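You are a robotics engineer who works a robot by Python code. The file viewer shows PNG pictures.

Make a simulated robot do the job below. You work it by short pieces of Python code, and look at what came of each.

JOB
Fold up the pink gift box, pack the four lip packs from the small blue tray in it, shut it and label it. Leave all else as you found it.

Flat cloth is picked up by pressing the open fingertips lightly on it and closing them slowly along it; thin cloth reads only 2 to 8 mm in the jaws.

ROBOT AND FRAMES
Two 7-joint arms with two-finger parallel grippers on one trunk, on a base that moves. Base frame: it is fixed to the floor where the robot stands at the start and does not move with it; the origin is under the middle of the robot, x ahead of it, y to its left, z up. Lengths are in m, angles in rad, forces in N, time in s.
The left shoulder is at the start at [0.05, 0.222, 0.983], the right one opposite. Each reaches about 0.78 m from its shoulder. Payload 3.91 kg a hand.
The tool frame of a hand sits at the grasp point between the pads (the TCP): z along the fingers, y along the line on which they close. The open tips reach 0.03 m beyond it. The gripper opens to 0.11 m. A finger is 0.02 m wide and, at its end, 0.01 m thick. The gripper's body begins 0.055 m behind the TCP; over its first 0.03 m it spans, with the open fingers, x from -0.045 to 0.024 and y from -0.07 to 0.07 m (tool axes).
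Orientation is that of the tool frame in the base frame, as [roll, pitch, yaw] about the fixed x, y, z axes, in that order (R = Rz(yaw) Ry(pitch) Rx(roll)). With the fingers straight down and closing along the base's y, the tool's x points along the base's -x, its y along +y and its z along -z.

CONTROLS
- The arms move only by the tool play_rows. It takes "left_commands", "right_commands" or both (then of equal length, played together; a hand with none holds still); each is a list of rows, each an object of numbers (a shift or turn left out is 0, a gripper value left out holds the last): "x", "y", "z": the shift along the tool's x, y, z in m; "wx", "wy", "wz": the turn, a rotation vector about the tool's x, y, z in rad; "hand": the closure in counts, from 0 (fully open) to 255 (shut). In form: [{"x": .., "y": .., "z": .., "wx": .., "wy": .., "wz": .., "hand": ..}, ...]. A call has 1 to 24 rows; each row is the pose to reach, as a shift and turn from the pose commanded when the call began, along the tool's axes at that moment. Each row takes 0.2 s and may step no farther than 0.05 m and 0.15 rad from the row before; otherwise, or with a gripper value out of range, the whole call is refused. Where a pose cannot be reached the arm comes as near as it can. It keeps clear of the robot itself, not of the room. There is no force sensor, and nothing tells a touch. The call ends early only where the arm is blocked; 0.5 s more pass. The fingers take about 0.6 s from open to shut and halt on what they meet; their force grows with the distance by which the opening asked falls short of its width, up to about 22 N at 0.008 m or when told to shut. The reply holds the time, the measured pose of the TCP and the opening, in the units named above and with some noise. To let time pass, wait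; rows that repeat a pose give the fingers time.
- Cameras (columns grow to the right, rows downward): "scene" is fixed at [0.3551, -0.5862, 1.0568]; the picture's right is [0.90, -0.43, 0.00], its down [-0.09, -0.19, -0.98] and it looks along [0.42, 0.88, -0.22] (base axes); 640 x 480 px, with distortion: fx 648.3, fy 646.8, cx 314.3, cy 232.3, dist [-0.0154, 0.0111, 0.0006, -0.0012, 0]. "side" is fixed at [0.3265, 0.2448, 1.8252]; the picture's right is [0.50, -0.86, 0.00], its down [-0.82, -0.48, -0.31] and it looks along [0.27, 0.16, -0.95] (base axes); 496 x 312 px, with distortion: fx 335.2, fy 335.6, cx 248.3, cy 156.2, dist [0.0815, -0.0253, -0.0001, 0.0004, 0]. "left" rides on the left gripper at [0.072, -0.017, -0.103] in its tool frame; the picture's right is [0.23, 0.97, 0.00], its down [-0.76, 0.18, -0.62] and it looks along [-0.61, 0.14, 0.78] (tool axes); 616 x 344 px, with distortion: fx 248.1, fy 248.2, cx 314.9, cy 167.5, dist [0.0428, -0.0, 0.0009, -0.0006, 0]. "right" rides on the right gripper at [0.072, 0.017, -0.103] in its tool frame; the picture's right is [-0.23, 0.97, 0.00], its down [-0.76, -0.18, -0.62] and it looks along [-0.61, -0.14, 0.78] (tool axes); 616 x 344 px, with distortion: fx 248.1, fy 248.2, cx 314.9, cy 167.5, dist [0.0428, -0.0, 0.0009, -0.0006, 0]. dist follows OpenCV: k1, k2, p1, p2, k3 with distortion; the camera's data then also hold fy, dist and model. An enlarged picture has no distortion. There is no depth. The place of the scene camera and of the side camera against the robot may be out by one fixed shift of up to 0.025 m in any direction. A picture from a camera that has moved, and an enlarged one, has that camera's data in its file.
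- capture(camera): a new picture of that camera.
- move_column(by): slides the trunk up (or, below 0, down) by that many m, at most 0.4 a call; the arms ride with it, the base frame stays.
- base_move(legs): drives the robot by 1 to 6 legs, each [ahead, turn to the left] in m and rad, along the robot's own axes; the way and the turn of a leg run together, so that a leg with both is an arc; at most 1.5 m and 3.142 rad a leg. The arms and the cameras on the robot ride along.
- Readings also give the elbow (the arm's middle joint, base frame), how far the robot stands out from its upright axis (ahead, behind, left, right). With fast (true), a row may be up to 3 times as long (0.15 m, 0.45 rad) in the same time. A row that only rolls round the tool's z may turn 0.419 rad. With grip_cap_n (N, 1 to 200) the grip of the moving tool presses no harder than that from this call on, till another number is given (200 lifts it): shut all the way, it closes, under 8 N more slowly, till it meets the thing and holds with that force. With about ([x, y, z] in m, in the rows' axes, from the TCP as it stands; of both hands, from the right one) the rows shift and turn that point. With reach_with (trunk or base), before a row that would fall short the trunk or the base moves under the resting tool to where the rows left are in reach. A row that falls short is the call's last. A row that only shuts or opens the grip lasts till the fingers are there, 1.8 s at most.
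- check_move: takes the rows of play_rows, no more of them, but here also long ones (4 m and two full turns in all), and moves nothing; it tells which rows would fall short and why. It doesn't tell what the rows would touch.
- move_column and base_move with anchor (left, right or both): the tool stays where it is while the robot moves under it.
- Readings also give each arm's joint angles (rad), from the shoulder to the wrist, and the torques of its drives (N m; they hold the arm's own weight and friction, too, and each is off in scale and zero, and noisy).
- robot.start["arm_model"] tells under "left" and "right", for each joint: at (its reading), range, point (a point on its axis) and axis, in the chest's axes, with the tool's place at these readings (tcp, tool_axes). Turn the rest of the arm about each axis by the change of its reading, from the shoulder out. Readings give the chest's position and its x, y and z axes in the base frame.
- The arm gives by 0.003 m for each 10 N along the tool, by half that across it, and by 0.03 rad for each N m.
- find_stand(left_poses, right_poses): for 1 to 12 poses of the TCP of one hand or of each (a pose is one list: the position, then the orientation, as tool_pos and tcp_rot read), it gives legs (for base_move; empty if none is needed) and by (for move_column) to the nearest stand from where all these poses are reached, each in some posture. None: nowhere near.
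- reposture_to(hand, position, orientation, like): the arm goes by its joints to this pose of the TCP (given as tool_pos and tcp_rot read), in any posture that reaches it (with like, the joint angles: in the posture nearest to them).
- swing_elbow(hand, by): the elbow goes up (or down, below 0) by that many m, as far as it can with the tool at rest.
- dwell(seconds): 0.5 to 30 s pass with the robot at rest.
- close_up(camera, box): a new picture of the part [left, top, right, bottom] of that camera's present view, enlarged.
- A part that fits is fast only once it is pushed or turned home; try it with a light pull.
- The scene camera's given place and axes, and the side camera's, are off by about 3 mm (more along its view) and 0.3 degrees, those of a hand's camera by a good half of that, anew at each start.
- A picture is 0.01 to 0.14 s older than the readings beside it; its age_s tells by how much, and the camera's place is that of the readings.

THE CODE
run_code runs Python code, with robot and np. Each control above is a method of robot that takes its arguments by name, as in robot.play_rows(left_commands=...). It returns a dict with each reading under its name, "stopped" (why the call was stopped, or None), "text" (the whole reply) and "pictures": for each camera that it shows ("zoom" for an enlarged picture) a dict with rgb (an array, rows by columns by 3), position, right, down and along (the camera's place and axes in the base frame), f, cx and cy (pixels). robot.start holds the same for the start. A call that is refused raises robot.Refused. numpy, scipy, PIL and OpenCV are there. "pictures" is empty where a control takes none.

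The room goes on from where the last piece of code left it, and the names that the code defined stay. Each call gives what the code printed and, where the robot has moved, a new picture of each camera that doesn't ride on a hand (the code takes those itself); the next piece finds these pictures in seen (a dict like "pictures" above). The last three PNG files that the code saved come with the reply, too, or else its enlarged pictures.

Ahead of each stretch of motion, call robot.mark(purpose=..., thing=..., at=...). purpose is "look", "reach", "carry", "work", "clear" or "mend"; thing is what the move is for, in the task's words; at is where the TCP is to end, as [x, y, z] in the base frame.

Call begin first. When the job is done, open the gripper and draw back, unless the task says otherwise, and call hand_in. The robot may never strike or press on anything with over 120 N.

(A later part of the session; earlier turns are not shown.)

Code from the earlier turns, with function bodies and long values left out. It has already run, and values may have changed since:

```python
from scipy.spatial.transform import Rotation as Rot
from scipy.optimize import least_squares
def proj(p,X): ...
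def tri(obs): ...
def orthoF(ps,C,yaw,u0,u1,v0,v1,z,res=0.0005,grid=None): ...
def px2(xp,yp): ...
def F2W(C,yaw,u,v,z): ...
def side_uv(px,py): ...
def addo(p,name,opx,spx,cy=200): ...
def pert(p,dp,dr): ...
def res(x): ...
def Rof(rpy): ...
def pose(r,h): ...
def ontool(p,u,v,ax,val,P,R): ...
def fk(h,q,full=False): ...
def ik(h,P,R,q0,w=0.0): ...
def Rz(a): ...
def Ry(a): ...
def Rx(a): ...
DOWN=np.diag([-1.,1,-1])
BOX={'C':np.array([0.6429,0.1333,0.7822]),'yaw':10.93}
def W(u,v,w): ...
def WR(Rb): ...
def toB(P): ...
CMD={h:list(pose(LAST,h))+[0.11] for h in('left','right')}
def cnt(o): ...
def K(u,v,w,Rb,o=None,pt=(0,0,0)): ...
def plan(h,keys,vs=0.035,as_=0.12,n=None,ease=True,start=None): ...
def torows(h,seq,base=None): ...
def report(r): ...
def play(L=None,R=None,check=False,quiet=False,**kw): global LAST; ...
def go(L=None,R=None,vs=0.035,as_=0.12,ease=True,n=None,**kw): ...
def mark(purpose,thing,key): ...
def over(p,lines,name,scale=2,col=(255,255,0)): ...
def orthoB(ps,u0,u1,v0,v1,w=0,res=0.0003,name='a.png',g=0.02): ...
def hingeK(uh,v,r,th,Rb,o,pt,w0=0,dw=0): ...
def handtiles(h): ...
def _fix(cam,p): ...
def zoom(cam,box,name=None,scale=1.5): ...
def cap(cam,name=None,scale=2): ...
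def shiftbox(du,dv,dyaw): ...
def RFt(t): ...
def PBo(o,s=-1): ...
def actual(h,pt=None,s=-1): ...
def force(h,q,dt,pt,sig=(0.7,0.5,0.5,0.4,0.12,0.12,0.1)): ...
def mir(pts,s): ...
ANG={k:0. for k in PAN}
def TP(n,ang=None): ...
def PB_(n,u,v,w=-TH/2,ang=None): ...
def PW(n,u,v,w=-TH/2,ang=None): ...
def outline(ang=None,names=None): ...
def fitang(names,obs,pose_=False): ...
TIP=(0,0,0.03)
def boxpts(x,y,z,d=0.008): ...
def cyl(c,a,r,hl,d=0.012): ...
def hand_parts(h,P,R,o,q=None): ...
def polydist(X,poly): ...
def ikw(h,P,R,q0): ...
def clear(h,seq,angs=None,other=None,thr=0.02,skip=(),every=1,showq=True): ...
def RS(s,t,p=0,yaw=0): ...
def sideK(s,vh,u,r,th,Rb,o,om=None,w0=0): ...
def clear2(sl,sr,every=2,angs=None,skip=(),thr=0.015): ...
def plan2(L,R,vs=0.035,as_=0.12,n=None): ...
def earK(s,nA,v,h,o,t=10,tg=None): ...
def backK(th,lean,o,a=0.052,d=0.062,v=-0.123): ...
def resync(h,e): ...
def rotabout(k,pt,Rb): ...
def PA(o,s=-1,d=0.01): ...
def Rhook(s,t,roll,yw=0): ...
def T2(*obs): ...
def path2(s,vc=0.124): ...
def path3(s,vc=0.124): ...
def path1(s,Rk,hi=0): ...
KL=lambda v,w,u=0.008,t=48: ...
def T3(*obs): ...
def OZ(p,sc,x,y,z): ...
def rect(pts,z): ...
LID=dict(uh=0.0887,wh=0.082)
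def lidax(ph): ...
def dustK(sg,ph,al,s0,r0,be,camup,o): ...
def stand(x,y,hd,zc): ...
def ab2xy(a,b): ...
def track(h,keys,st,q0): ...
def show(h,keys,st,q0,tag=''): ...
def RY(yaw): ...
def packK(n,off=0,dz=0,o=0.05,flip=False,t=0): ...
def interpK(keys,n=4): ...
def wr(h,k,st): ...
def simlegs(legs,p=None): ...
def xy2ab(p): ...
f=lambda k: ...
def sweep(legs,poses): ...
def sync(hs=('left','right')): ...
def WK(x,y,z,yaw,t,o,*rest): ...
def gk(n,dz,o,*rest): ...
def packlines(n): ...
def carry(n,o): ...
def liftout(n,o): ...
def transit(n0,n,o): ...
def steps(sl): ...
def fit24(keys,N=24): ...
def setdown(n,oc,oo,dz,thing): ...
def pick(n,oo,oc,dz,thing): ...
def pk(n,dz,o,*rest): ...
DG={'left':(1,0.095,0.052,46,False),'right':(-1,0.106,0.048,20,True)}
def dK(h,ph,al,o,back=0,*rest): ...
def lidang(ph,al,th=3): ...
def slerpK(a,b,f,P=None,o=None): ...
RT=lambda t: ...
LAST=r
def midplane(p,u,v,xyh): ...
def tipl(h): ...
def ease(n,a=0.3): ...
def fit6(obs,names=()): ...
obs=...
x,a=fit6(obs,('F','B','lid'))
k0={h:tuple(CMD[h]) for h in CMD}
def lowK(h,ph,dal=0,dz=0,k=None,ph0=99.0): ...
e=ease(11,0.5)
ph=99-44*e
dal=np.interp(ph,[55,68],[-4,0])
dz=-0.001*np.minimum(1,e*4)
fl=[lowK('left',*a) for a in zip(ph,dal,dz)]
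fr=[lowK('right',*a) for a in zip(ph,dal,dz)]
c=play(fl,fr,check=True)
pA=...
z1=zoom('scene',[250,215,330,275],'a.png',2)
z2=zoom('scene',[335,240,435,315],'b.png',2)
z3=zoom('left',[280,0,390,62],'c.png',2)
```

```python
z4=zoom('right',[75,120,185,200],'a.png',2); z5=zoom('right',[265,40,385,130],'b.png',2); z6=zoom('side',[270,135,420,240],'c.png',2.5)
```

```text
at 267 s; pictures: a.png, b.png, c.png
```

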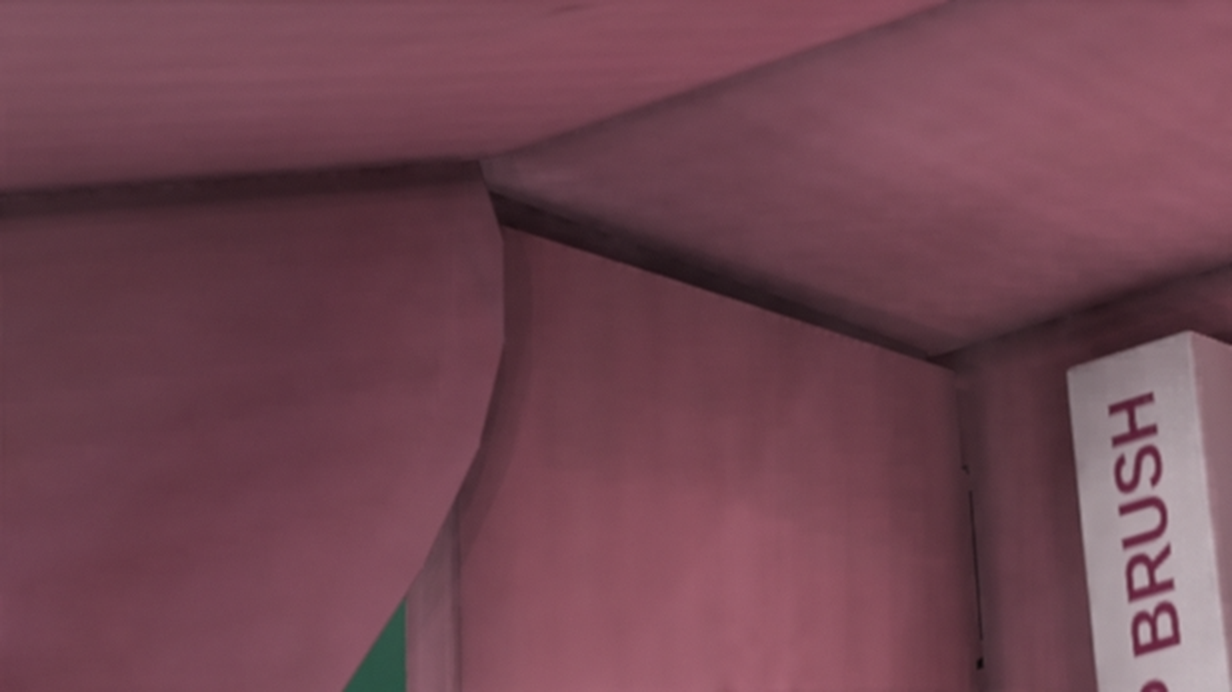

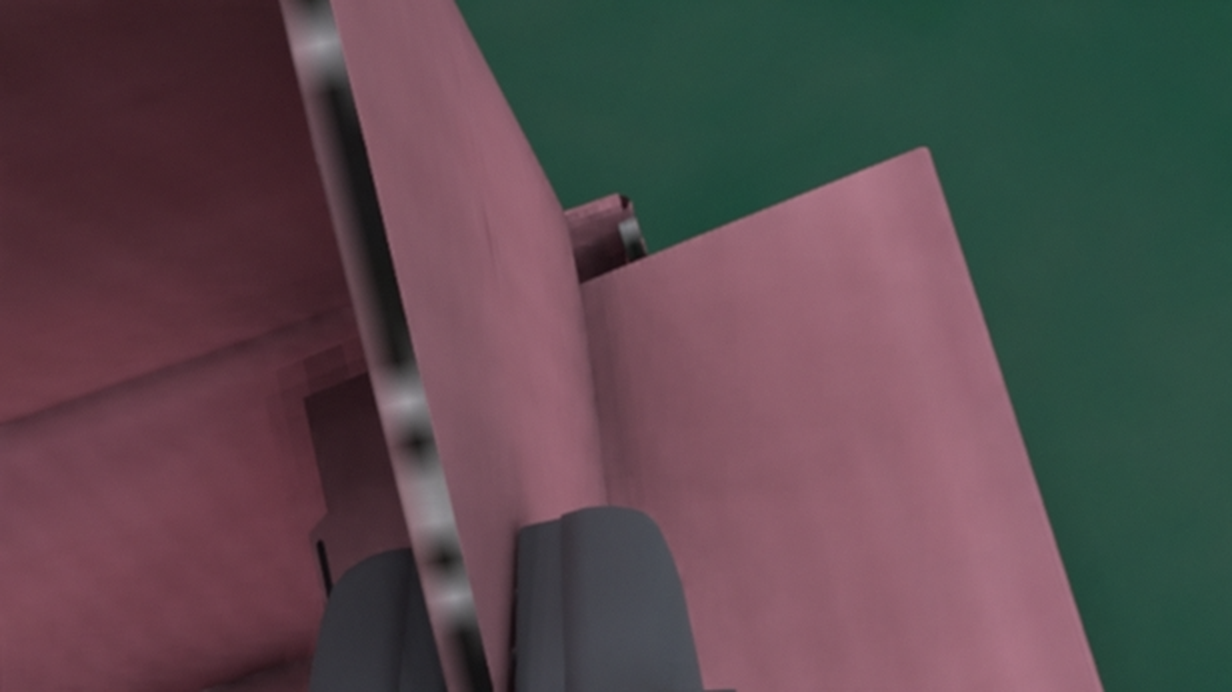

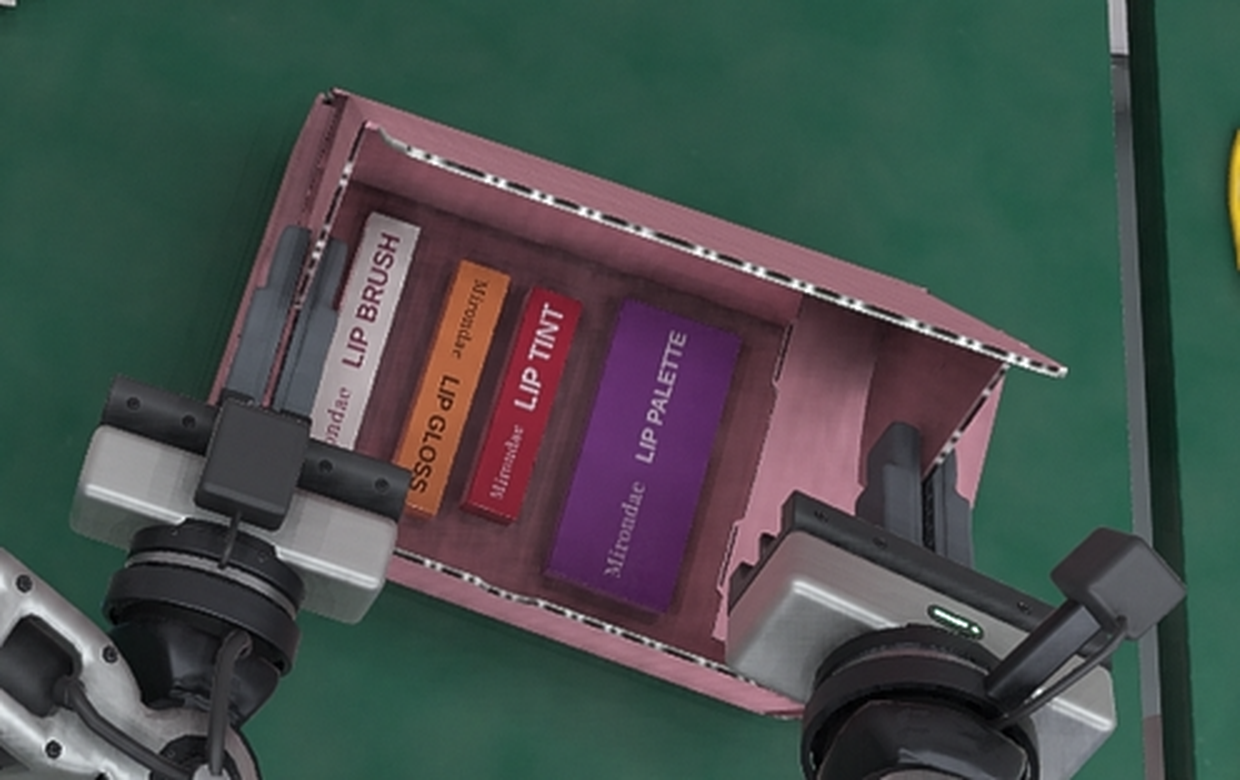

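```python
ANG.update(lidang(68,93)); ANG.update(oR=70,sR=30,iR=80)
pA0=pA
obs=[(pA,2,197,517,'F',-0.1635,0.125),(pA,2,545,684,'F',-0.1635,-0.125),(pA,2,217,711,'base',-0.0815,0.127),(pA,2,573,938,'base',-0.0815,-0.127),(pA,2,820,156,'lid',0.324,-0.117),
 (z2,2,873,370,'B',0.164,-0.125),(z2,2,1113,530,'oR',0.083,-0.2115),(pA,2,622,730,'oR',-0.083,-0.2115),(z2,2,1095,470,'iR',0.0785,-0.2175),(pA,2,632,712,'iR',-0.0785,-0.2175),(pA,2,497,648,'iR',-0.076,-0.299),
 (z1,2,600,268,'lid',0.164,0.117),(z6,2.5,333,93,'B',0.164,0.125),(z6,2.5,800,292,'iR',0.076,-0.299),(z6,2.5,716,637,'iR',-0.076,-0.299),(z6,2.5,768,713,'base',-0.0815,-0.127),
 (pA,2,720,510,'dR',0.234,-0.191),(pA,2,328,277,'dL',0.291,0.191),(z6,2.5,365,124,'lid',0.324,0.117)]
x,a=fit6(obs,('F','B','lid','oR','sR','iR'))
print([PB_('lid',0.164,v,ang=a).round(4) for v in(0.117,-0.117)])
for h,n in(('left','dL'),('right','dR')):
    P,R=pose(LAST,h); T=np.linalg.inv(TP(n,a)); tip=T@np.r_[toB(P+R@np.array(TIP)),1]; ax=T[:3,:3]@Rz(BOX['yaw']).T@R[:,2]
    print(h,'s0 %.4f r0 %.4f off %.4f beta %.1f outplane %.1f'%(tip[0]-0.164,abs(tip[1])-0.117,tip[2]+0.0014,np.degrees(np.arctan2(abs(ax[1]),-ax[0])),np.degrees(np.arcsin(ax[2]))))
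```

```text
du dv dw mm [-4.9 -2.5  1.4] rot uvw deg [-0.01 -1.02  0.51] {'F': np.float64(87.4), 'B': np.float64(86.6), 'lid': np.float64(26.1), 'oR': np.float64(65.8), 'sR': np.float64(31.9), 'iR': np.float64(86.0)} res mm [-0.7 -0.2  0.4 -0.3 -0.8  1.4 -2.1  0.2 -1.2 -1.1 -1.1  0.2  1.  -0.1  0.4  0.3 -1.4  0.1  0.8 -1.9 -1.5  1.7 -0.4  1.   0.1  0.2  3.5 -4.4 -1.1
  1.1 -1.1 -0.2  2.6  1.7 -1.1 -0.3  1.6 -0.6]
[array([0.079 , 0.1152, 0.0839]), array([ 0.0811, -0.1188,  0.0839])]
left s0 0.0893 r0 0.0484 off -0.0039 beta 58.5 outplane 1.8
right s0 0.1043 r0 0.0491 off 0.0049 beta 29.2 outplane -0.6
at 267 s; pictures: none, as the robot has not moved
```

```python
shiftbox(-0.0049,-0.0025,0.5); ANG.update(F=85,B=85)
act={h:(*pose(LAST,h),0.0) for h in CMD}
def upK(h,ph,f):
    P,R,o=rotabout(act[h],(0.085,0,0.084),Ry(ph-66.3)); return (P+Rz(BOX['yaw'])@np.array([0.0038,0,-0.0033])*f,R,o)
e=ease(9,0.5); ph=66.3+(100-66.3)*e; f=np.minimum(1,e*2.5)
def half(h):
    a=CMD[h]; b=act[h]; return ((a[0]+b[0])/2,a[1]@Rot.from_rotvec(Rot.from_matrix(a[1].T@b[1]).as_rotvec()/2).as_matrix(),0.0)
fl=[half('left')]+[upK('left',*a) for a in zip(ph,f)]; fr=[half('right')]+[upK('right',*a) for a in zip(ph,f)]
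c=play(fl,fr,check=True)
if 'every row' in c['text']:
    mark('mend','lid of the pink gift box',fl[-1]); r=play(fl,fr)
    ANG.update(lidang(100,93))
    pA=zoom('scene',[150,60,500,380],None,1.5); ol=outline(names=['base','F','B','lid','tuck','dL','dR','oL']); over(pA,ol,'a.png',2)
    pT=zoom('side',[270,95,440,240],None,2); over(pT,ol,'b.png',2.5); pR=cap('right','c.png',2)
```

```text
check 10 rows: every row is in reach
t 269.1 stopped None chest z 1.1383
L box [0.032  0.1177 0.1989] err_mm [-2.  -0.2  2. ] rot_err [ 0.003 -0.012 -0.004] grip 0.0025 q [ 1.48  0.25 -1.59  1.78  0.62 -1.53  1.57] tq [12.7 -0.6  5.1  0.2  0.6 -0.1  0.3]
R box [ 0.0498 -0.1109  0.22  ] err_mm [ 0.9 -2.4 -0.1] rot_err [-0.001 -0.002  0.002] grip 0.0023 q [ 1.96  0.79 -1.97  1.67 -1.6   1.24  0.97] tq [ 7.8 -0.3  5.3 -1.7 -0.3 -0.3  0. ]
at 269 s; pictures: scene, side, a.png, b.png, c.png
```

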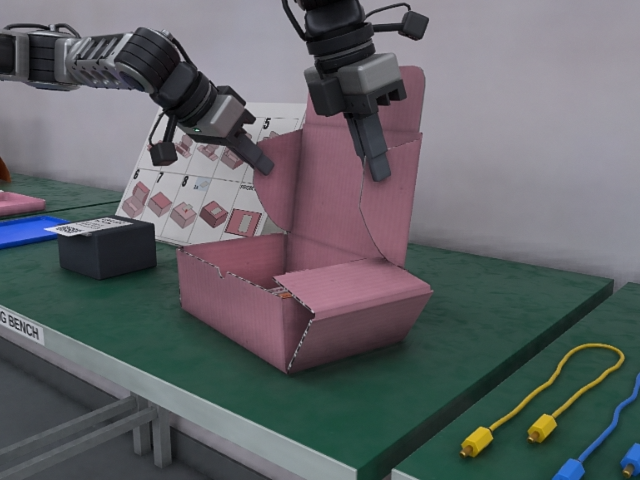

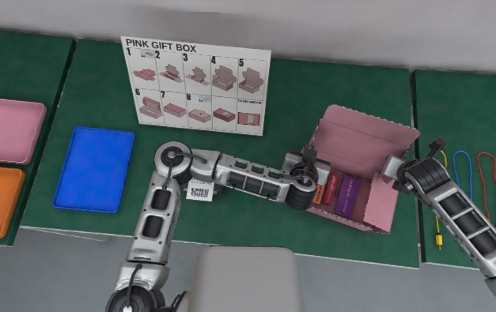

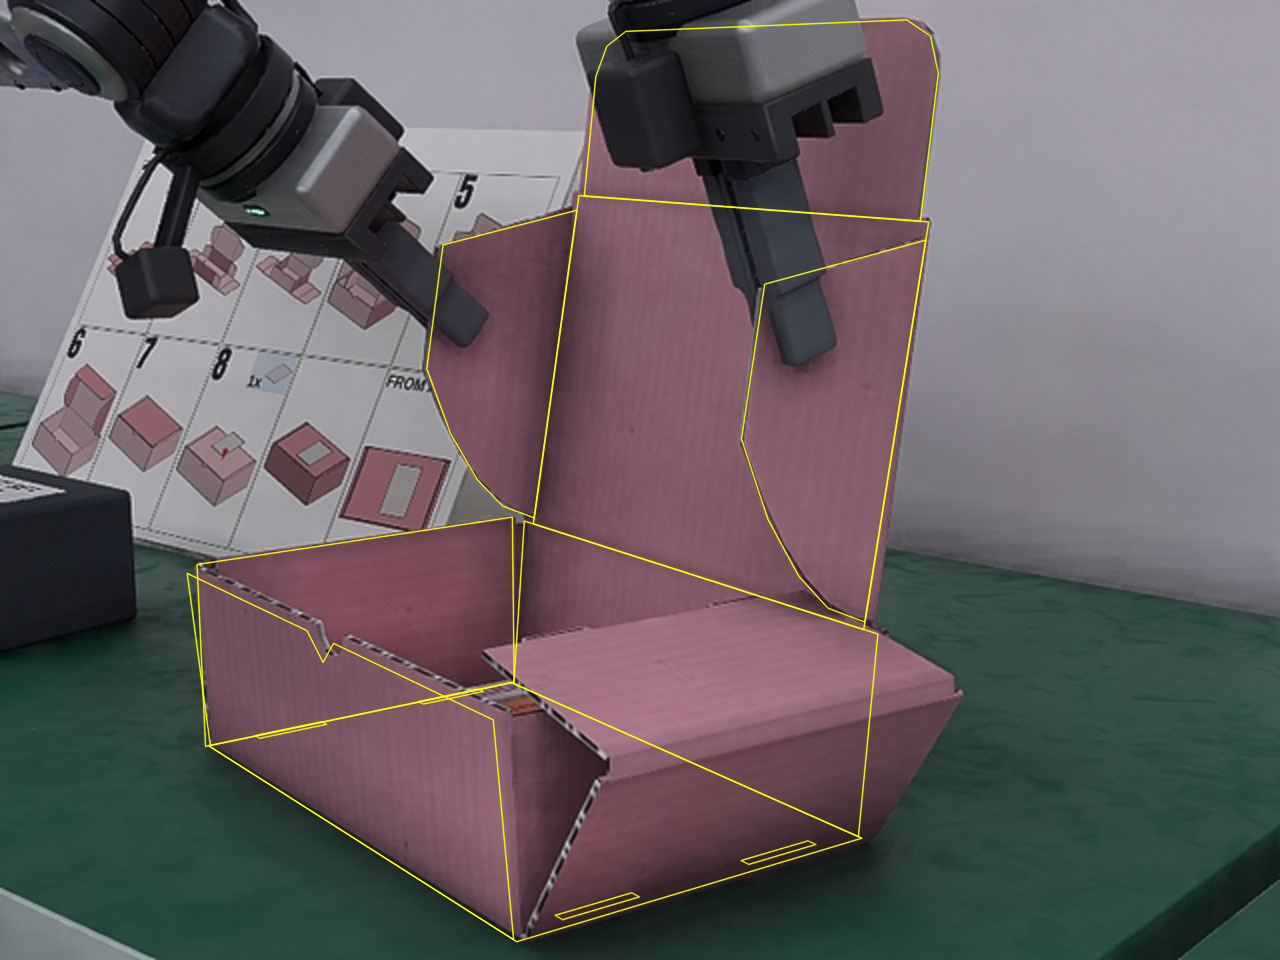

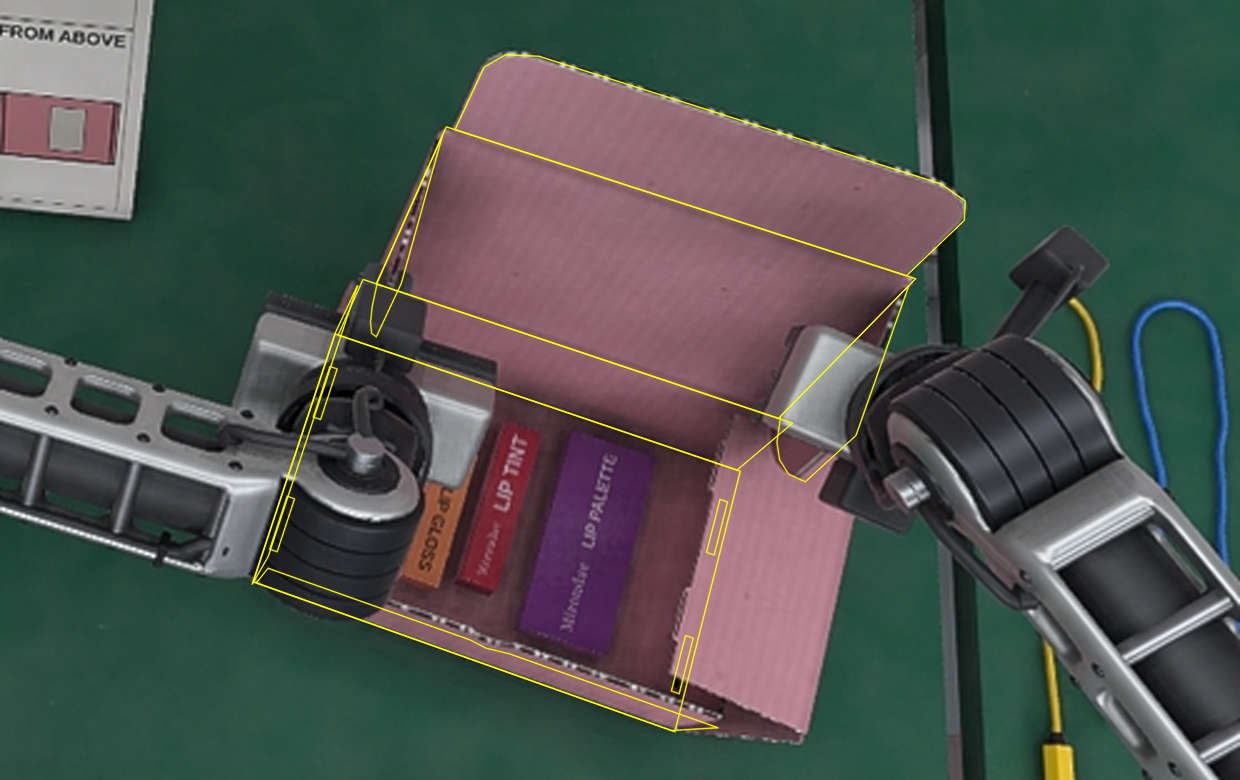

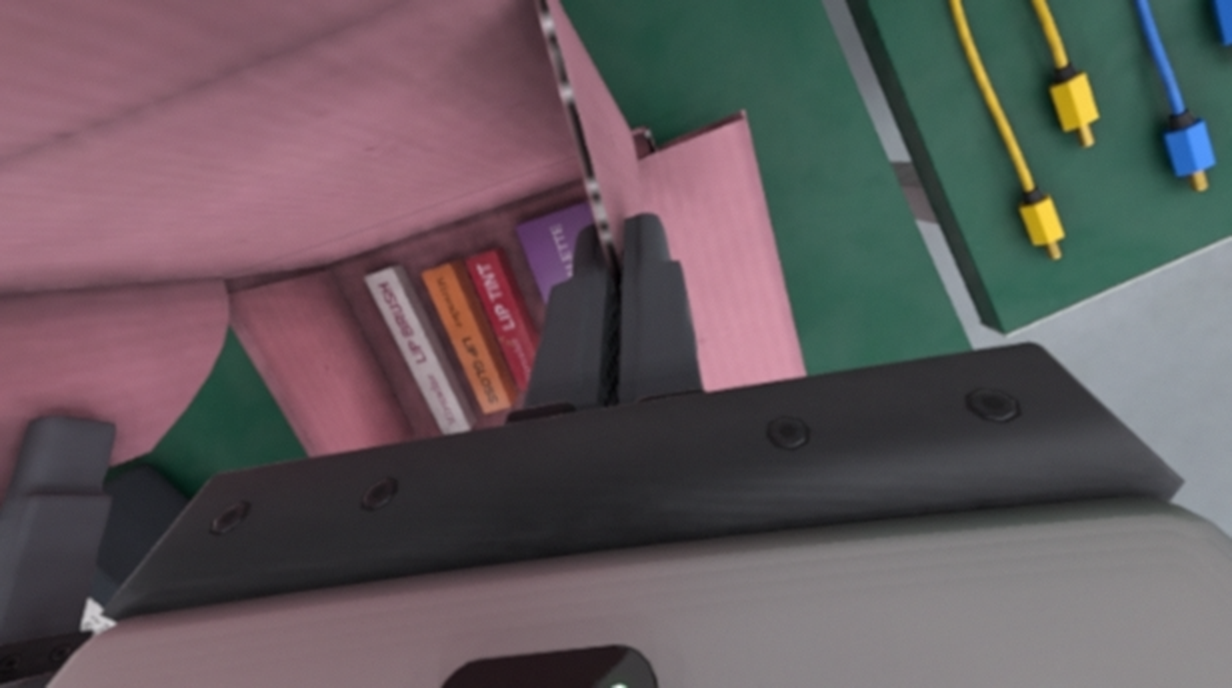

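```python
z1=zoom('scene',[255,262,345,330],'a.png',2); z2=zoom('scene',[345,235,445,310],'b.png',2); z3=zoom('side',[340,165,420,240],'c.png',2.5)
```

```text
at 269 s; pictures: a.png, b.png, c.png
```

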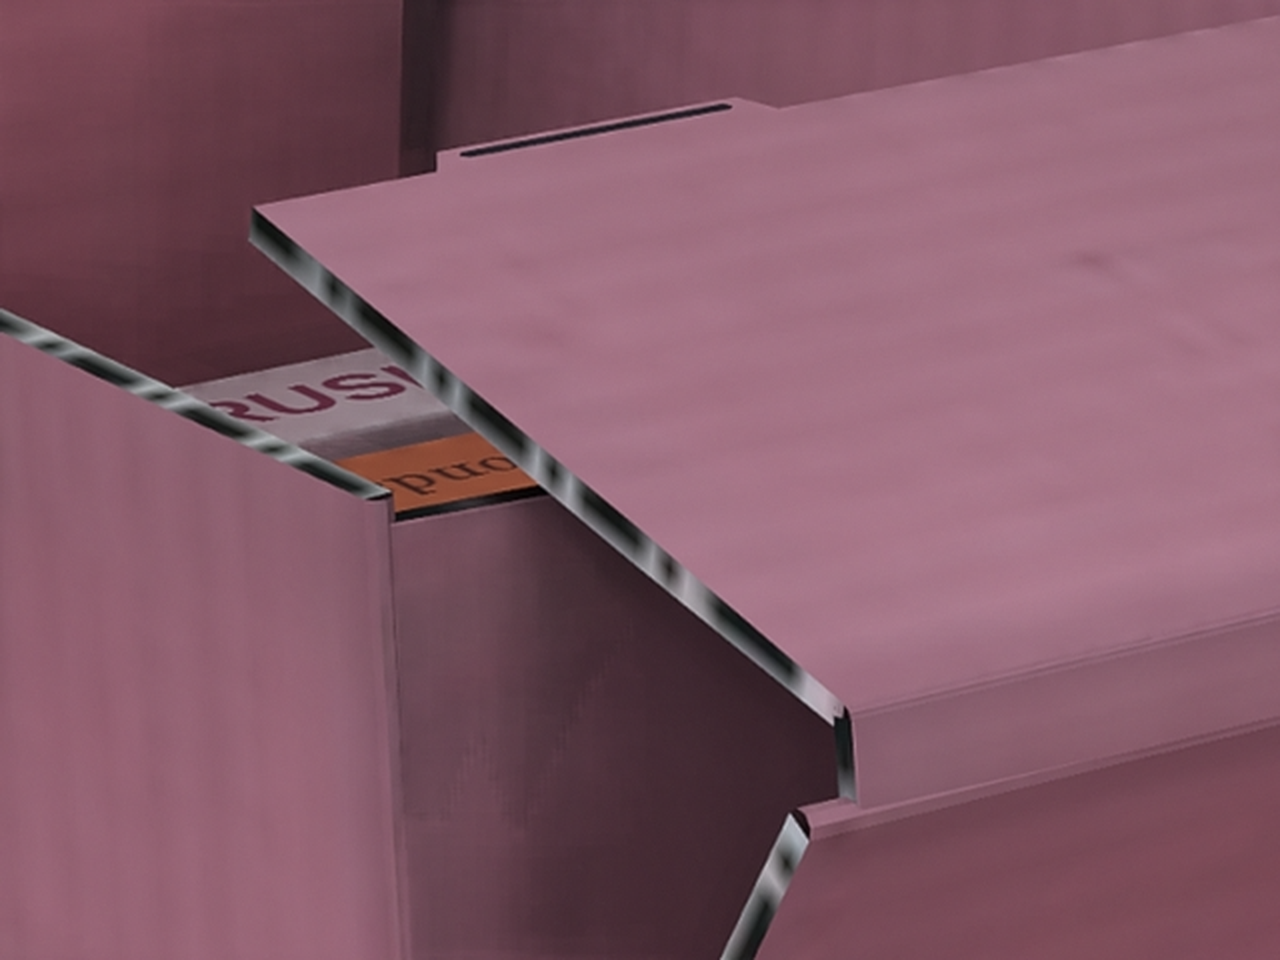

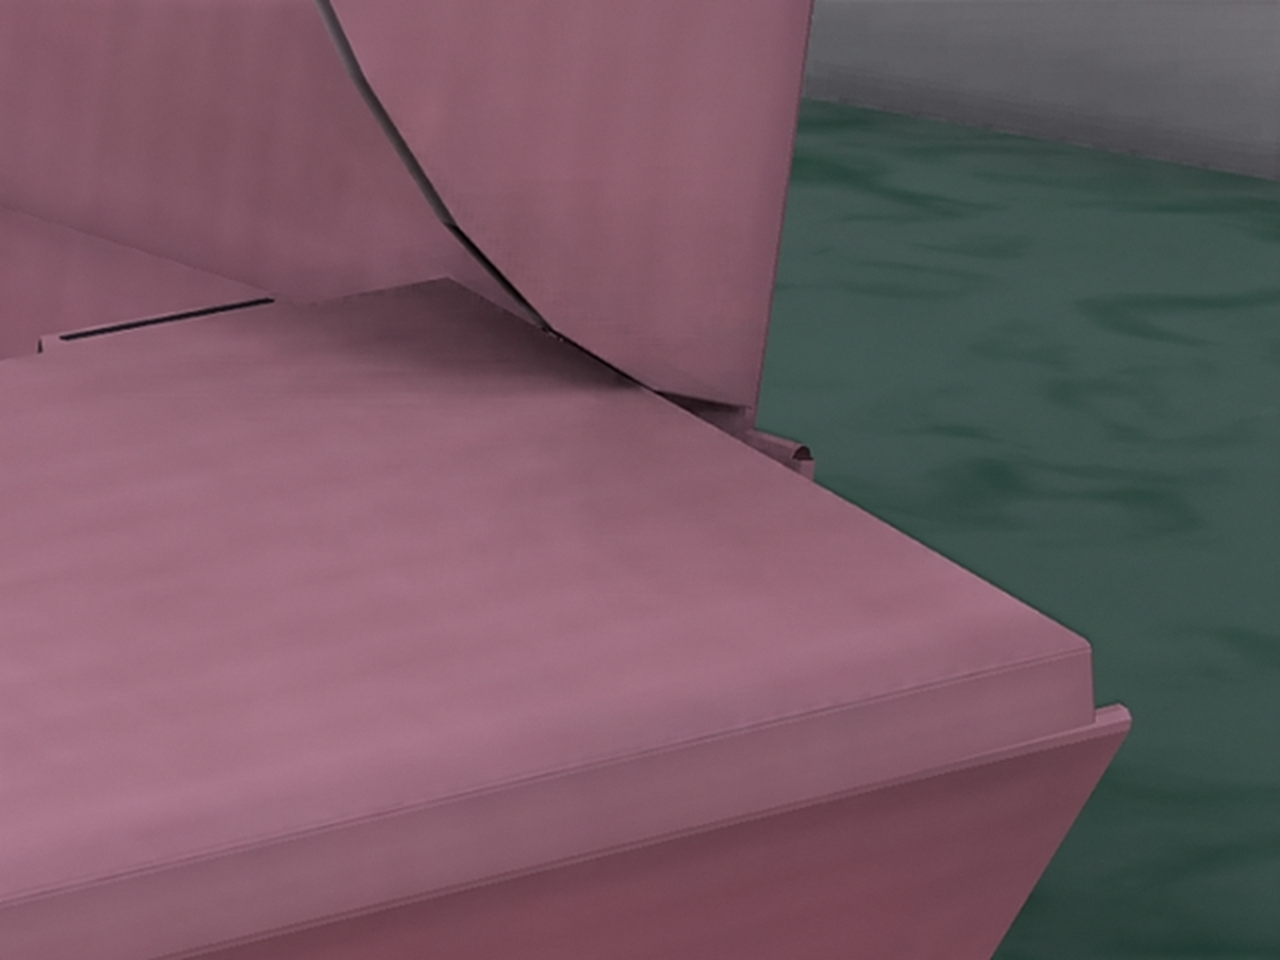

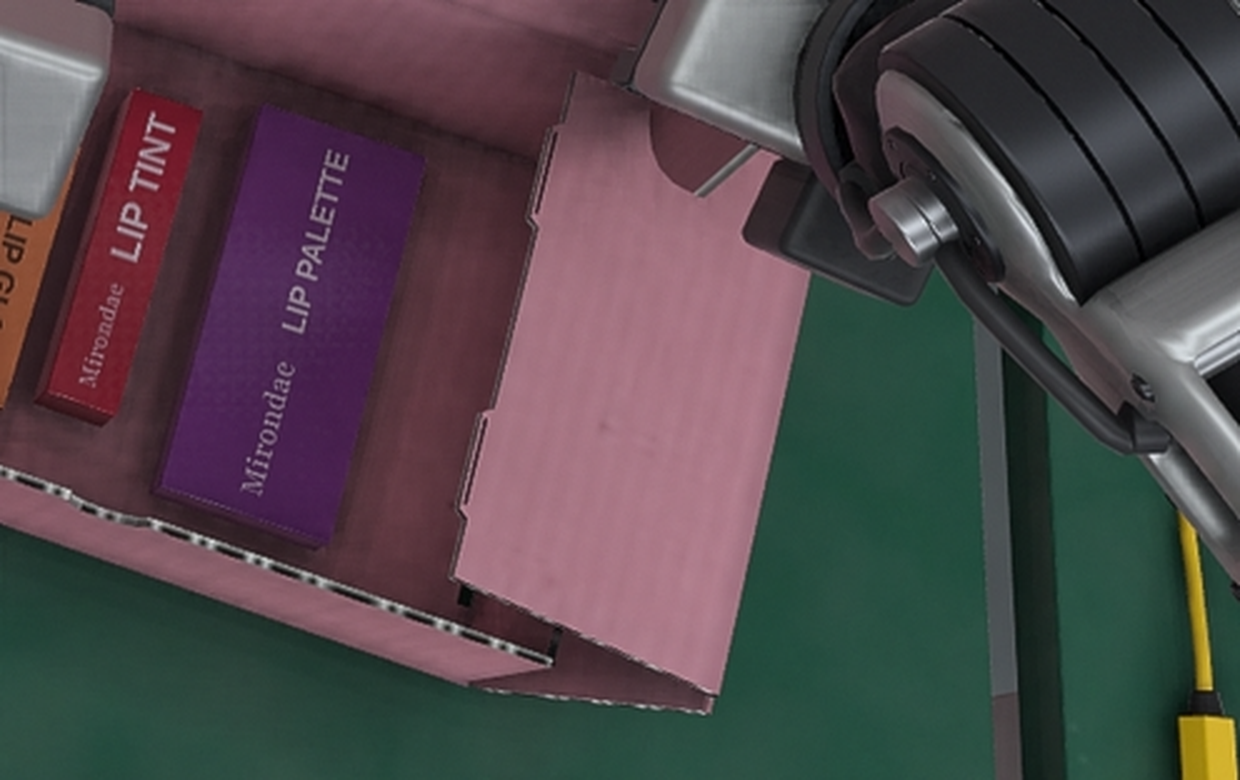

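```python
ANG.update(oR=55,sR=35,iR=70)
obs=[(pA,2,199,566,'F',-0.1635,0.125),(z1,2,380,495,'F',-0.1635,-0.125),(pA,2,207,741,'base',-0.0815,0.127),(pA,2,525,936,'base',-0.0815,-0.127),(pA,2,876,836,'oR',0.083,-0.127),(pA,2,929,219,'lid',0.324,-0.117),(pA,2,574,194,'lid',0.324,0.117),
 (z2,2,803,455,'B',0.164,-0.125),(z2,2,1120,717,'oR',0.083,-0.2115),(z1,2,797,828,'oR',-0.083,-0.2115),(z1,2,843,720,'iR',-0.0785,-0.2175),(z1,2,254,222,'iR',-0.076,-0.299),
 (z3,2.5,573,72,'iR',0.076,-0.299),(z3,2.5,455,578,'iR',-0.076,-0.299),(z3,2.5,472,687,'base',-0.0815,-0.127),(z3,2.5,551,662,'F',-0.1635,-0.125),(z3,2.5,710,712,'oR',-0.083,-0.2115),(z3,2.5,716,695,'iR',-0.0785,-0.2175),
 (pA,2,762,286,'dR',0.291,-0.191),(pA,2,440,246,'dL',0.291,0.191),(pT,2.5,446,128,'lid',0.324,0.117)]
x,a=fit6(obs,('F','B','lid','oR','sR','iR'))
print([PB_('lid',0.164,v,ang=a).round(4) for v in(0.117,-0.117)])
print('wall',[PB_(n,0,v,ang=a).round(4) for n,v in[('oR',-0.2115),('iR',-0.2175),('iR',-0.299)]])
```

```text
du dv dw mm [ 2.1 -0.4  0.9] rot uvw deg [0.11 0.49 0.33] {'F': np.float64(86.9), 'B': np.float64(84.8), 'lid': np.float64(-2.8), 'oR': np.float64(57.5), 'sR': np.float64(52.8), 'iR': np.float64(58.8)} res mm [-0.6  0.5  0.   0.4  1.9  0.1 -0.3  0.2 -2.9 -0.3 -0.6  0.3  0.6 -0.4 -0.9  0.2  0.3 -0.6  0.3 -0.7 -0.6  0.  -1.5  0.3  1.3 -0.5 -0.7  0.  -1.3
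 -1.8  1.5 -0.3  1.3  0.7  0.8 -0.4  1.3  0.8  0.3  0.4 -0.3  0.6]
[array([0.091 , 0.1169, 0.0812]), array([ 0.0924, -0.1171,  0.0807])]
wall [array([ 0.0037, -0.173 ,  0.0704]), array([ 0.0037, -0.1709,  0.0761]), array([ 0.0034, -0.091 ,  0.0917])]
at 269 s; pictures: none, as the robot has not moved
```

```python
print('palette',[toB(OZ(z3,2.5,px,py,0.7955)).round(4) for px,py in[(425,158),(330,540)]])
shiftbox(0.0027,-0.0004,0.33); ANG.update(F=87,B=85,oR=57.5,sR=53,iR=59); ANG.update(lidang(98.3,93))
def swing(k,sg,ph,dal):
    S,D=lidax(ph); ax=np.cross([0,sg,0],D); return rotabout(k,(LID['uh'],sg*0.117,LID['wh']),Rot.from_rotvec(ax*np.radians(dal)).as_matrix())
def wallK(A,g,t,gap,r=0.061,u=0.008,p=10,lift=0):
    A,g,tt=np.radians([A,g,t]); Co=np.array([-0.127-0.0845*np.cos(A)-0.0014,0.0845*np.sin(A)-0.0014])
    sa=np.radians(np.interp(np.degrees(g),[-90,-45,-8,11],[18,32,55,70])); C=Co+[0.0014,0]+0.006*np.array([np.cos(sa),np.sin(sa)])
    I=C+r*np.array([np.cos(g),np.sin(g)])+0.0014*np.array([-np.sin(g),np.cos(g)]); yv=np.array([np.cos(tt),np.sin(tt)]); zv=np.array([np.sin(tt),-np.cos(tt)])
    o=(I-Co)@yv+gap; M=I-yv*o/2-zv*lift
    return K(u,M[0],M[1],RS(-1,t,p),o,TIP)
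cr=tuple(CMD['right'])
s1=[(*swing(cr,-1,98.3,-d)[:2],o) for d,o in[(5,0),(13,0),(21,0),(29,0.0),(35,0.004),(38,0.022)]]
e1=s1[-1]; out=(e1[0]-e1[1][:,2]*0.042,e1[1],0.028)
pre=wallK(57.5,11,28,0.018,lift=0.022); print(toB(pre[0]+pre[1]@np.array(TIP)),pre[2],toB(out[0]+out[1]@np.array(TIP)))
kr=[(*out,0.016),K(-0.005,-0.175,0.225,Ry(-18)@Rx(14)@Rz(-105)@DOWN,0.035,TIP),K(-0.015,-0.17,0.17,Ry(-14)@Rx(22)@Rz(-50)@DOWN,0.06,TIP),pre]
s2=plan('right',kr,vs=0.035,as_=0.135,start=list(e1)); print(len(s2))
angs=[dict(dR=93-d) for d in(5,13,21,29,35,38)]+[dict(dR=53)]*len(s2)
clear2([tuple(CMD['left'])],s1+s2,every=2,angs=angs,skip=('dL',))
play(None,s1+s2,check=True)
WP=[(57.5,11,28,0.004),(63,5,24,0.0),(70,-2,18,0.0),(77,-10,12,0.0),(83,-19,7,0.0),(87,-29,3,0.001),(89,-41,0,0.003),(90,-53,0,0.004),(90,-65,0,0.004),(90,-76,0,0.003),(90,-85,0,0.0)]
s3=[wallK(*w) for w in WP]
for k in s3: print(toB(k[0]+k[1]@np.array(TIP)).round(4),round(k[2],4))
clear2([tuple(CMD['left'])],s2[::3]+s3,every=2,angs=dict(dR=53),skip=('dL','oR','sR','iR','eFR','eBR'))
```

```text
palette [array([ 0.0672, -0.0744,  0.013 ]), array([-0.0553, -0.0763,  0.013 ])]
[ 0.008  -0.1575  0.0886] 0.08243890608322388 [ 0.0505 -0.1519  0.2302]
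26
0 [ 1.77 -1.53  1.57] [1.68 1.22 0.86] r.fingers-dR 0
2 [ 1.77 -1.53  1.57] [1.63 1.17 0.45] r.fingers-dR 0
4 [ 1.77 -1.53  1.57] [1.54 1.17 0.06] r.fingers-dR 0
6 [ 1.77 -1.53  1.57] [ 1.51  1.21 -0.03] r.fingers-dR 4
8 [ 1.77 -1.53  1.57] [ 1.51  1.27 -0.03] 
10 [ 1.77 -1.53  1.57] [ 1.56  1.28 -0.07] 
12 [ 1.77 -1.53  1.57] [ 1.66  1.29 -0.25] 
14 [ 1.77 -1.53  1.57] [ 1.76  1.28 -0.54] 
16 [ 1.77 -1.53  1.57] [ 1.81  1.27 -0.82] 
18 [ 1.77 -1.53  1.57] [ 1.81  1.24 -1.11] 
20 [ 1.77 -1.53  1.57] [ 1.8   1.21 -1.43] 
22 [ 1.77 -1.53  1.57] [ 1.78  1.17 -1.74] 
24 [ 1.77 -1.53  1.57] [ 1.75  1.13 -2.02] 
26 [ 1.77 -1.53  1.57] [ 1.71  1.09 -2.28] 
28 [ 1.77 -1.53  1.57] [ 1.65  1.05 -2.55] 
30 [ 1.77 -1.53  1.57] [ 1.58  1.03 -2.81] 
31 [ 1.77 -1.53  1.57] [ 1.54  1.02 -2.94] 
check 32 rows: right hand would fall short: row 24 (row 24: joint 3, 7 at its end (1 is at the shoulder); short by 0.002 m and 0.052 rad; another posture of the arm reaches the last pose; with reach_with the robot looks for a place from which the rows are in reach)
[ 0.008  -0.141   0.0725] 0.0684
[ 0.008  -0.1314  0.0731] 0.0639
[ 0.008  -0.1221  0.0726] 0.0636
[ 0.008  -0.1129  0.07  ] 0.0629
[ 0.008  -0.1056  0.0647] 0.0613
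[ 0.008  -0.1027  0.0571] 0.0595
[ 0.008  -0.1047  0.0475] 0.0563
[ 0.008  -0.1082  0.0382] 0.0485
[ 0.008  -0.1135  0.031 ] 0.0379
[ 0.008  -0.1184  0.0265] 0.0261
[ 0.008  -0.1215  0.0245] 0.0138
0 [ 1.77 -1.53  1.57] [ 1.51  1.23 -0.02] r.fingers-dR 4
2 [ 1.77 -1.53  1.57] [ 1.66  1.3  -0.25] 
4 [ 1.77 -1.53  1.57] [ 1.81  1.25 -1.11] 
6 [ 1.77 -1.53  1.57] [ 1.75  1.14 -2.01] 
8 [ 1.77 -1.53  1.57] [ 1.58  1.04 -2.8 ] 
10 [ 1.77 -1.53  1.57] [ 1.61  0.97 -2.77] r.body-dR 2
12 [ 1.77 -1.53  1.57] [ 1.69  1.04 -2.44] r.body-dR 10
14 [ 1.77 -1.53  1.57] [ 1.71  1.11 -2.25] 
16 [ 1.77 -1.53  1.57] [ 1.69  1.11 -2.21] 
18 [ 1.77 -1.53  1.57] [ 1.67  1.08 -2.23] 
19 [ 1.77 -1.53  1.57] [ 1.67  1.08 -2.24]
at 269 s; pictures: scene, side
```

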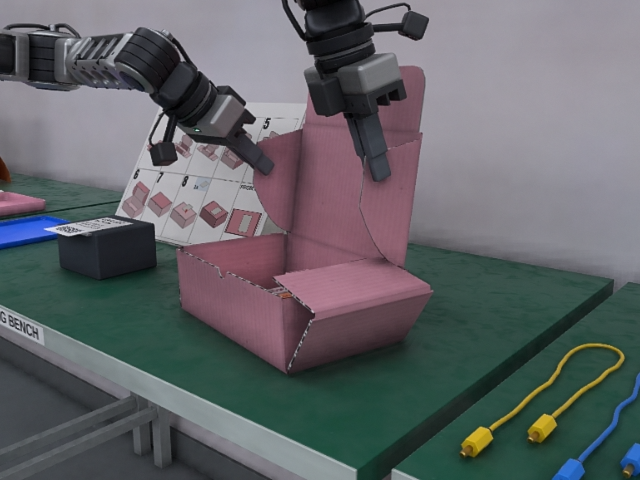

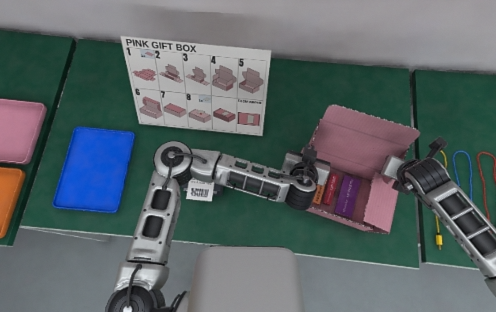

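```python
def wallK(A,g,t,gap,u=0.008,yaw=0,r=0.061,p=10,lift=0):
    A,g,tt=np.radians([A,g,t]); Co=np.array([-0.127-0.0845*np.cos(A)-0.0014,0.0845*np.sin(A)-0.0014])
    sa=np.radians(np.interp(np.degrees(g),[-90,-45,-8,11],[18,32,55,70])); C=Co+[0.0014,0]+0.006*np.array([np.cos(sa),np.sin(sa)])
    I=C+r*np.array([np.cos(g),np.sin(g)])+0.0014*np.array([-np.sin(g),np.cos(g)]); yv=np.array([np.cos(tt),np.sin(tt)]); zv=np.array([np.sin(tt),-np.cos(tt)])
    o=(I-Co)@yv+gap; M=I-yv*o/2-zv*lift
    return K(u,M[0],M[1],RS(-1,t,p,yaw),o,TIP)
pre=wallK(57.5,6,21,0.018,-0.012,-7,lift=0.030)
kr=[(*out,0.016),K(-0.005,-0.175,0.225,Ry(-18)@Rx(14)@Rz(-105)@DOWN,0.035,TIP),K(-0.02,-0.168,0.17,Ry(-14)@Rx(18)@Rz(-52)@DOWN,0.06,TIP),pre]
s2=plan('right',kr,vs=0.035,as_=0.138,start=list(e1)); print(len(s2))
WP=[(57.5,6,21,0.012,-0.012,-7),(60,3,20,0.002,-0.012,-7),(66,-2,17,0.0,-0.011,-6),(72,-8,13,0.0,-0.01,-4),(78,-15,9,0.0,-0.008,-2),(83,-23,5,0.0,-0.005,-1),(86,-32,2,0.002,-0.002),(87.5,-42,0,0.004,0.0),(88,-53,0,0.005,0.002),(89,-65,0,0.005,0.004),(90,-76,0,0.003,0.005),(90,-85,0,0.0,0.005)]
s3=[wallK(*w) for w in WP]
clear2([tuple(CMD['left'])],s2[::3]+s3,every=1,angs=dict(dR=53),skip=('dL','oR','sR','iR','eFR','eBR'))
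play(None,s1[::2]+s2[::3]+[s2[-1]]+s3[::2],check=True)
```

```text
25
0 [ 1.77 -1.53  1.57] [ 1.51  1.23 -0.02] r.fingers-dR 4
1 [ 1.77 -1.53  1.57] [ 1.53  1.29 -0.03] 
2 [ 1.77 -1.53  1.57] [ 1.66  1.29 -0.25] 
3 [ 1.77 -1.53  1.57] [ 1.79  1.28 -0.69] 
4 [ 1.77 -1.53  1.57] [ 1.82  1.27 -1.09] 
5 [ 1.77 -1.53  1.57] [ 1.83  1.22 -1.53] 
6 [ 1.77 -1.53  1.57] [ 1.81  1.15 -1.9 ] 
7 [ 1.77 -1.53  1.57] [ 1.79  1.08 -2.24] 
8 [ 1.77 -1.53  1.57] [ 1.75  1.01 -2.57] 
9 [ 1.77 -1.53  1.57] [ 1.75  0.93 -2.53] 
10 [ 1.77 -1.53  1.57] [ 1.76  0.94 -2.48] 
11 [ 1.77 -1.53  1.57] [ 1.78  0.97 -2.4 ] 
12 [ 1.77 -1.53  1.57] [ 1.78  1.02 -2.35] 
13 [ 1.77 -1.53  1.57] [ 1.78  1.06 -2.3 ] 
14 [ 1.77 -1.53  1.57] [ 1.77  1.1  -2.24] 
15 [ 1.77 -1.53  1.57] [ 1.75  1.12 -2.21] 
16 [ 1.77 -1.53  1.57] [ 1.74  1.13 -2.19] 
17 [ 1.77 -1.53  1.57] [ 1.72  1.11 -2.2 ] 
18 [ 1.77 -1.53  1.57] [ 1.7   1.09 -2.21] 
19 [ 1.77 -1.53  1.57] [ 1.69  1.08 -2.22] 
20 [ 1.77 -1.53  1.57] [ 1.68  1.07 -2.23] 
check 19 rows: right hand would fall short: row 16, 17, 18, 19 (row 16: joint 6, 7 at its end (1 is at the shoulder); short by 0.002 m and 0.524 rad; another posture of the arm reaches the last pose; with reach_with the robot looks for a place from which the rows are in reach)
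at 269 s; pictures: scene, side
```

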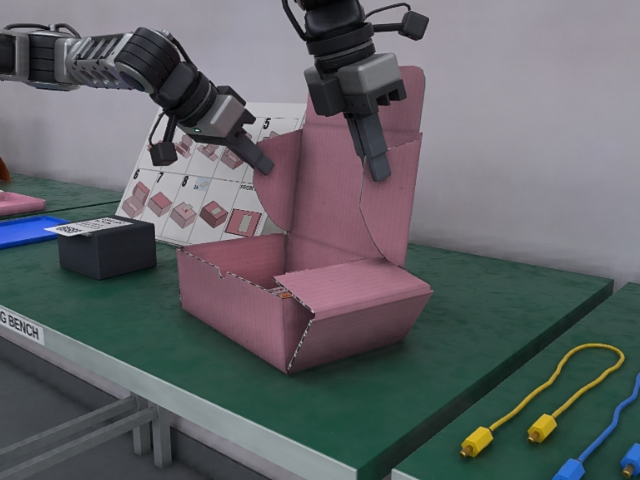

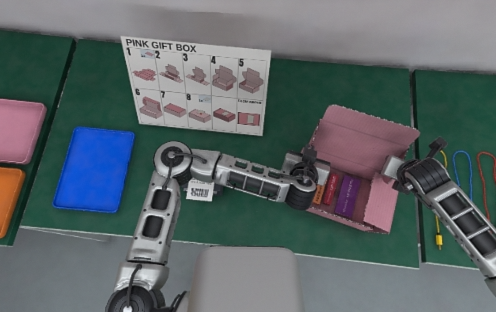

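```python
sA=s1+plan('right',[out],vs=0.016,start=list(e1))
mark('mend','right dust flap, to free the hand for the side wall',sA[-1])
r=play(None,sA)
ANG['dR']=53
pA=zoom('scene',[150,60,500,380],None,1.5); ol=outline(names=['base','F','B','lid','tuck','dL','dR','oL','oR','iR']); over(pA,ol,'a.png',2)
s2=plan('right',kr[1:],vs=0.035,as_=0.138); print(len(s2))
play(None,s2[::2]+[s2[-1]]+s3,check=True)
pR=cap('right','c.png',2)
```

```text
t 271.5 stopped None chest z 1.1384
L box [0.0299 0.1183 0.199 ] err_mm [-2.   0.2  2.1] rot_err [ 0.003 -0.007 -0.009] grip 0.0025 q [ 1.48  0.26 -1.58  1.78  0.62 -1.53  1.57] tq [12.3  0.   5.1  0.1  0.2 -0.   0.3]
R box [ 0.0426 -0.1598  0.2575] err_mm [-0.3 -0.2 -0.7] rot_err [ 0.     0.001 -0.002] grip 0.0281 q [ 1.93  0.98 -1.83  1.52 -1.28  1.27 -0.04] tq [ 8.3 -1.2  6.2 -1.5 -0.2 -0.4 -0.1]
22
check 24 rows: every row is in reach
at 272 s; pictures: scene, side, a.png, c.png
```

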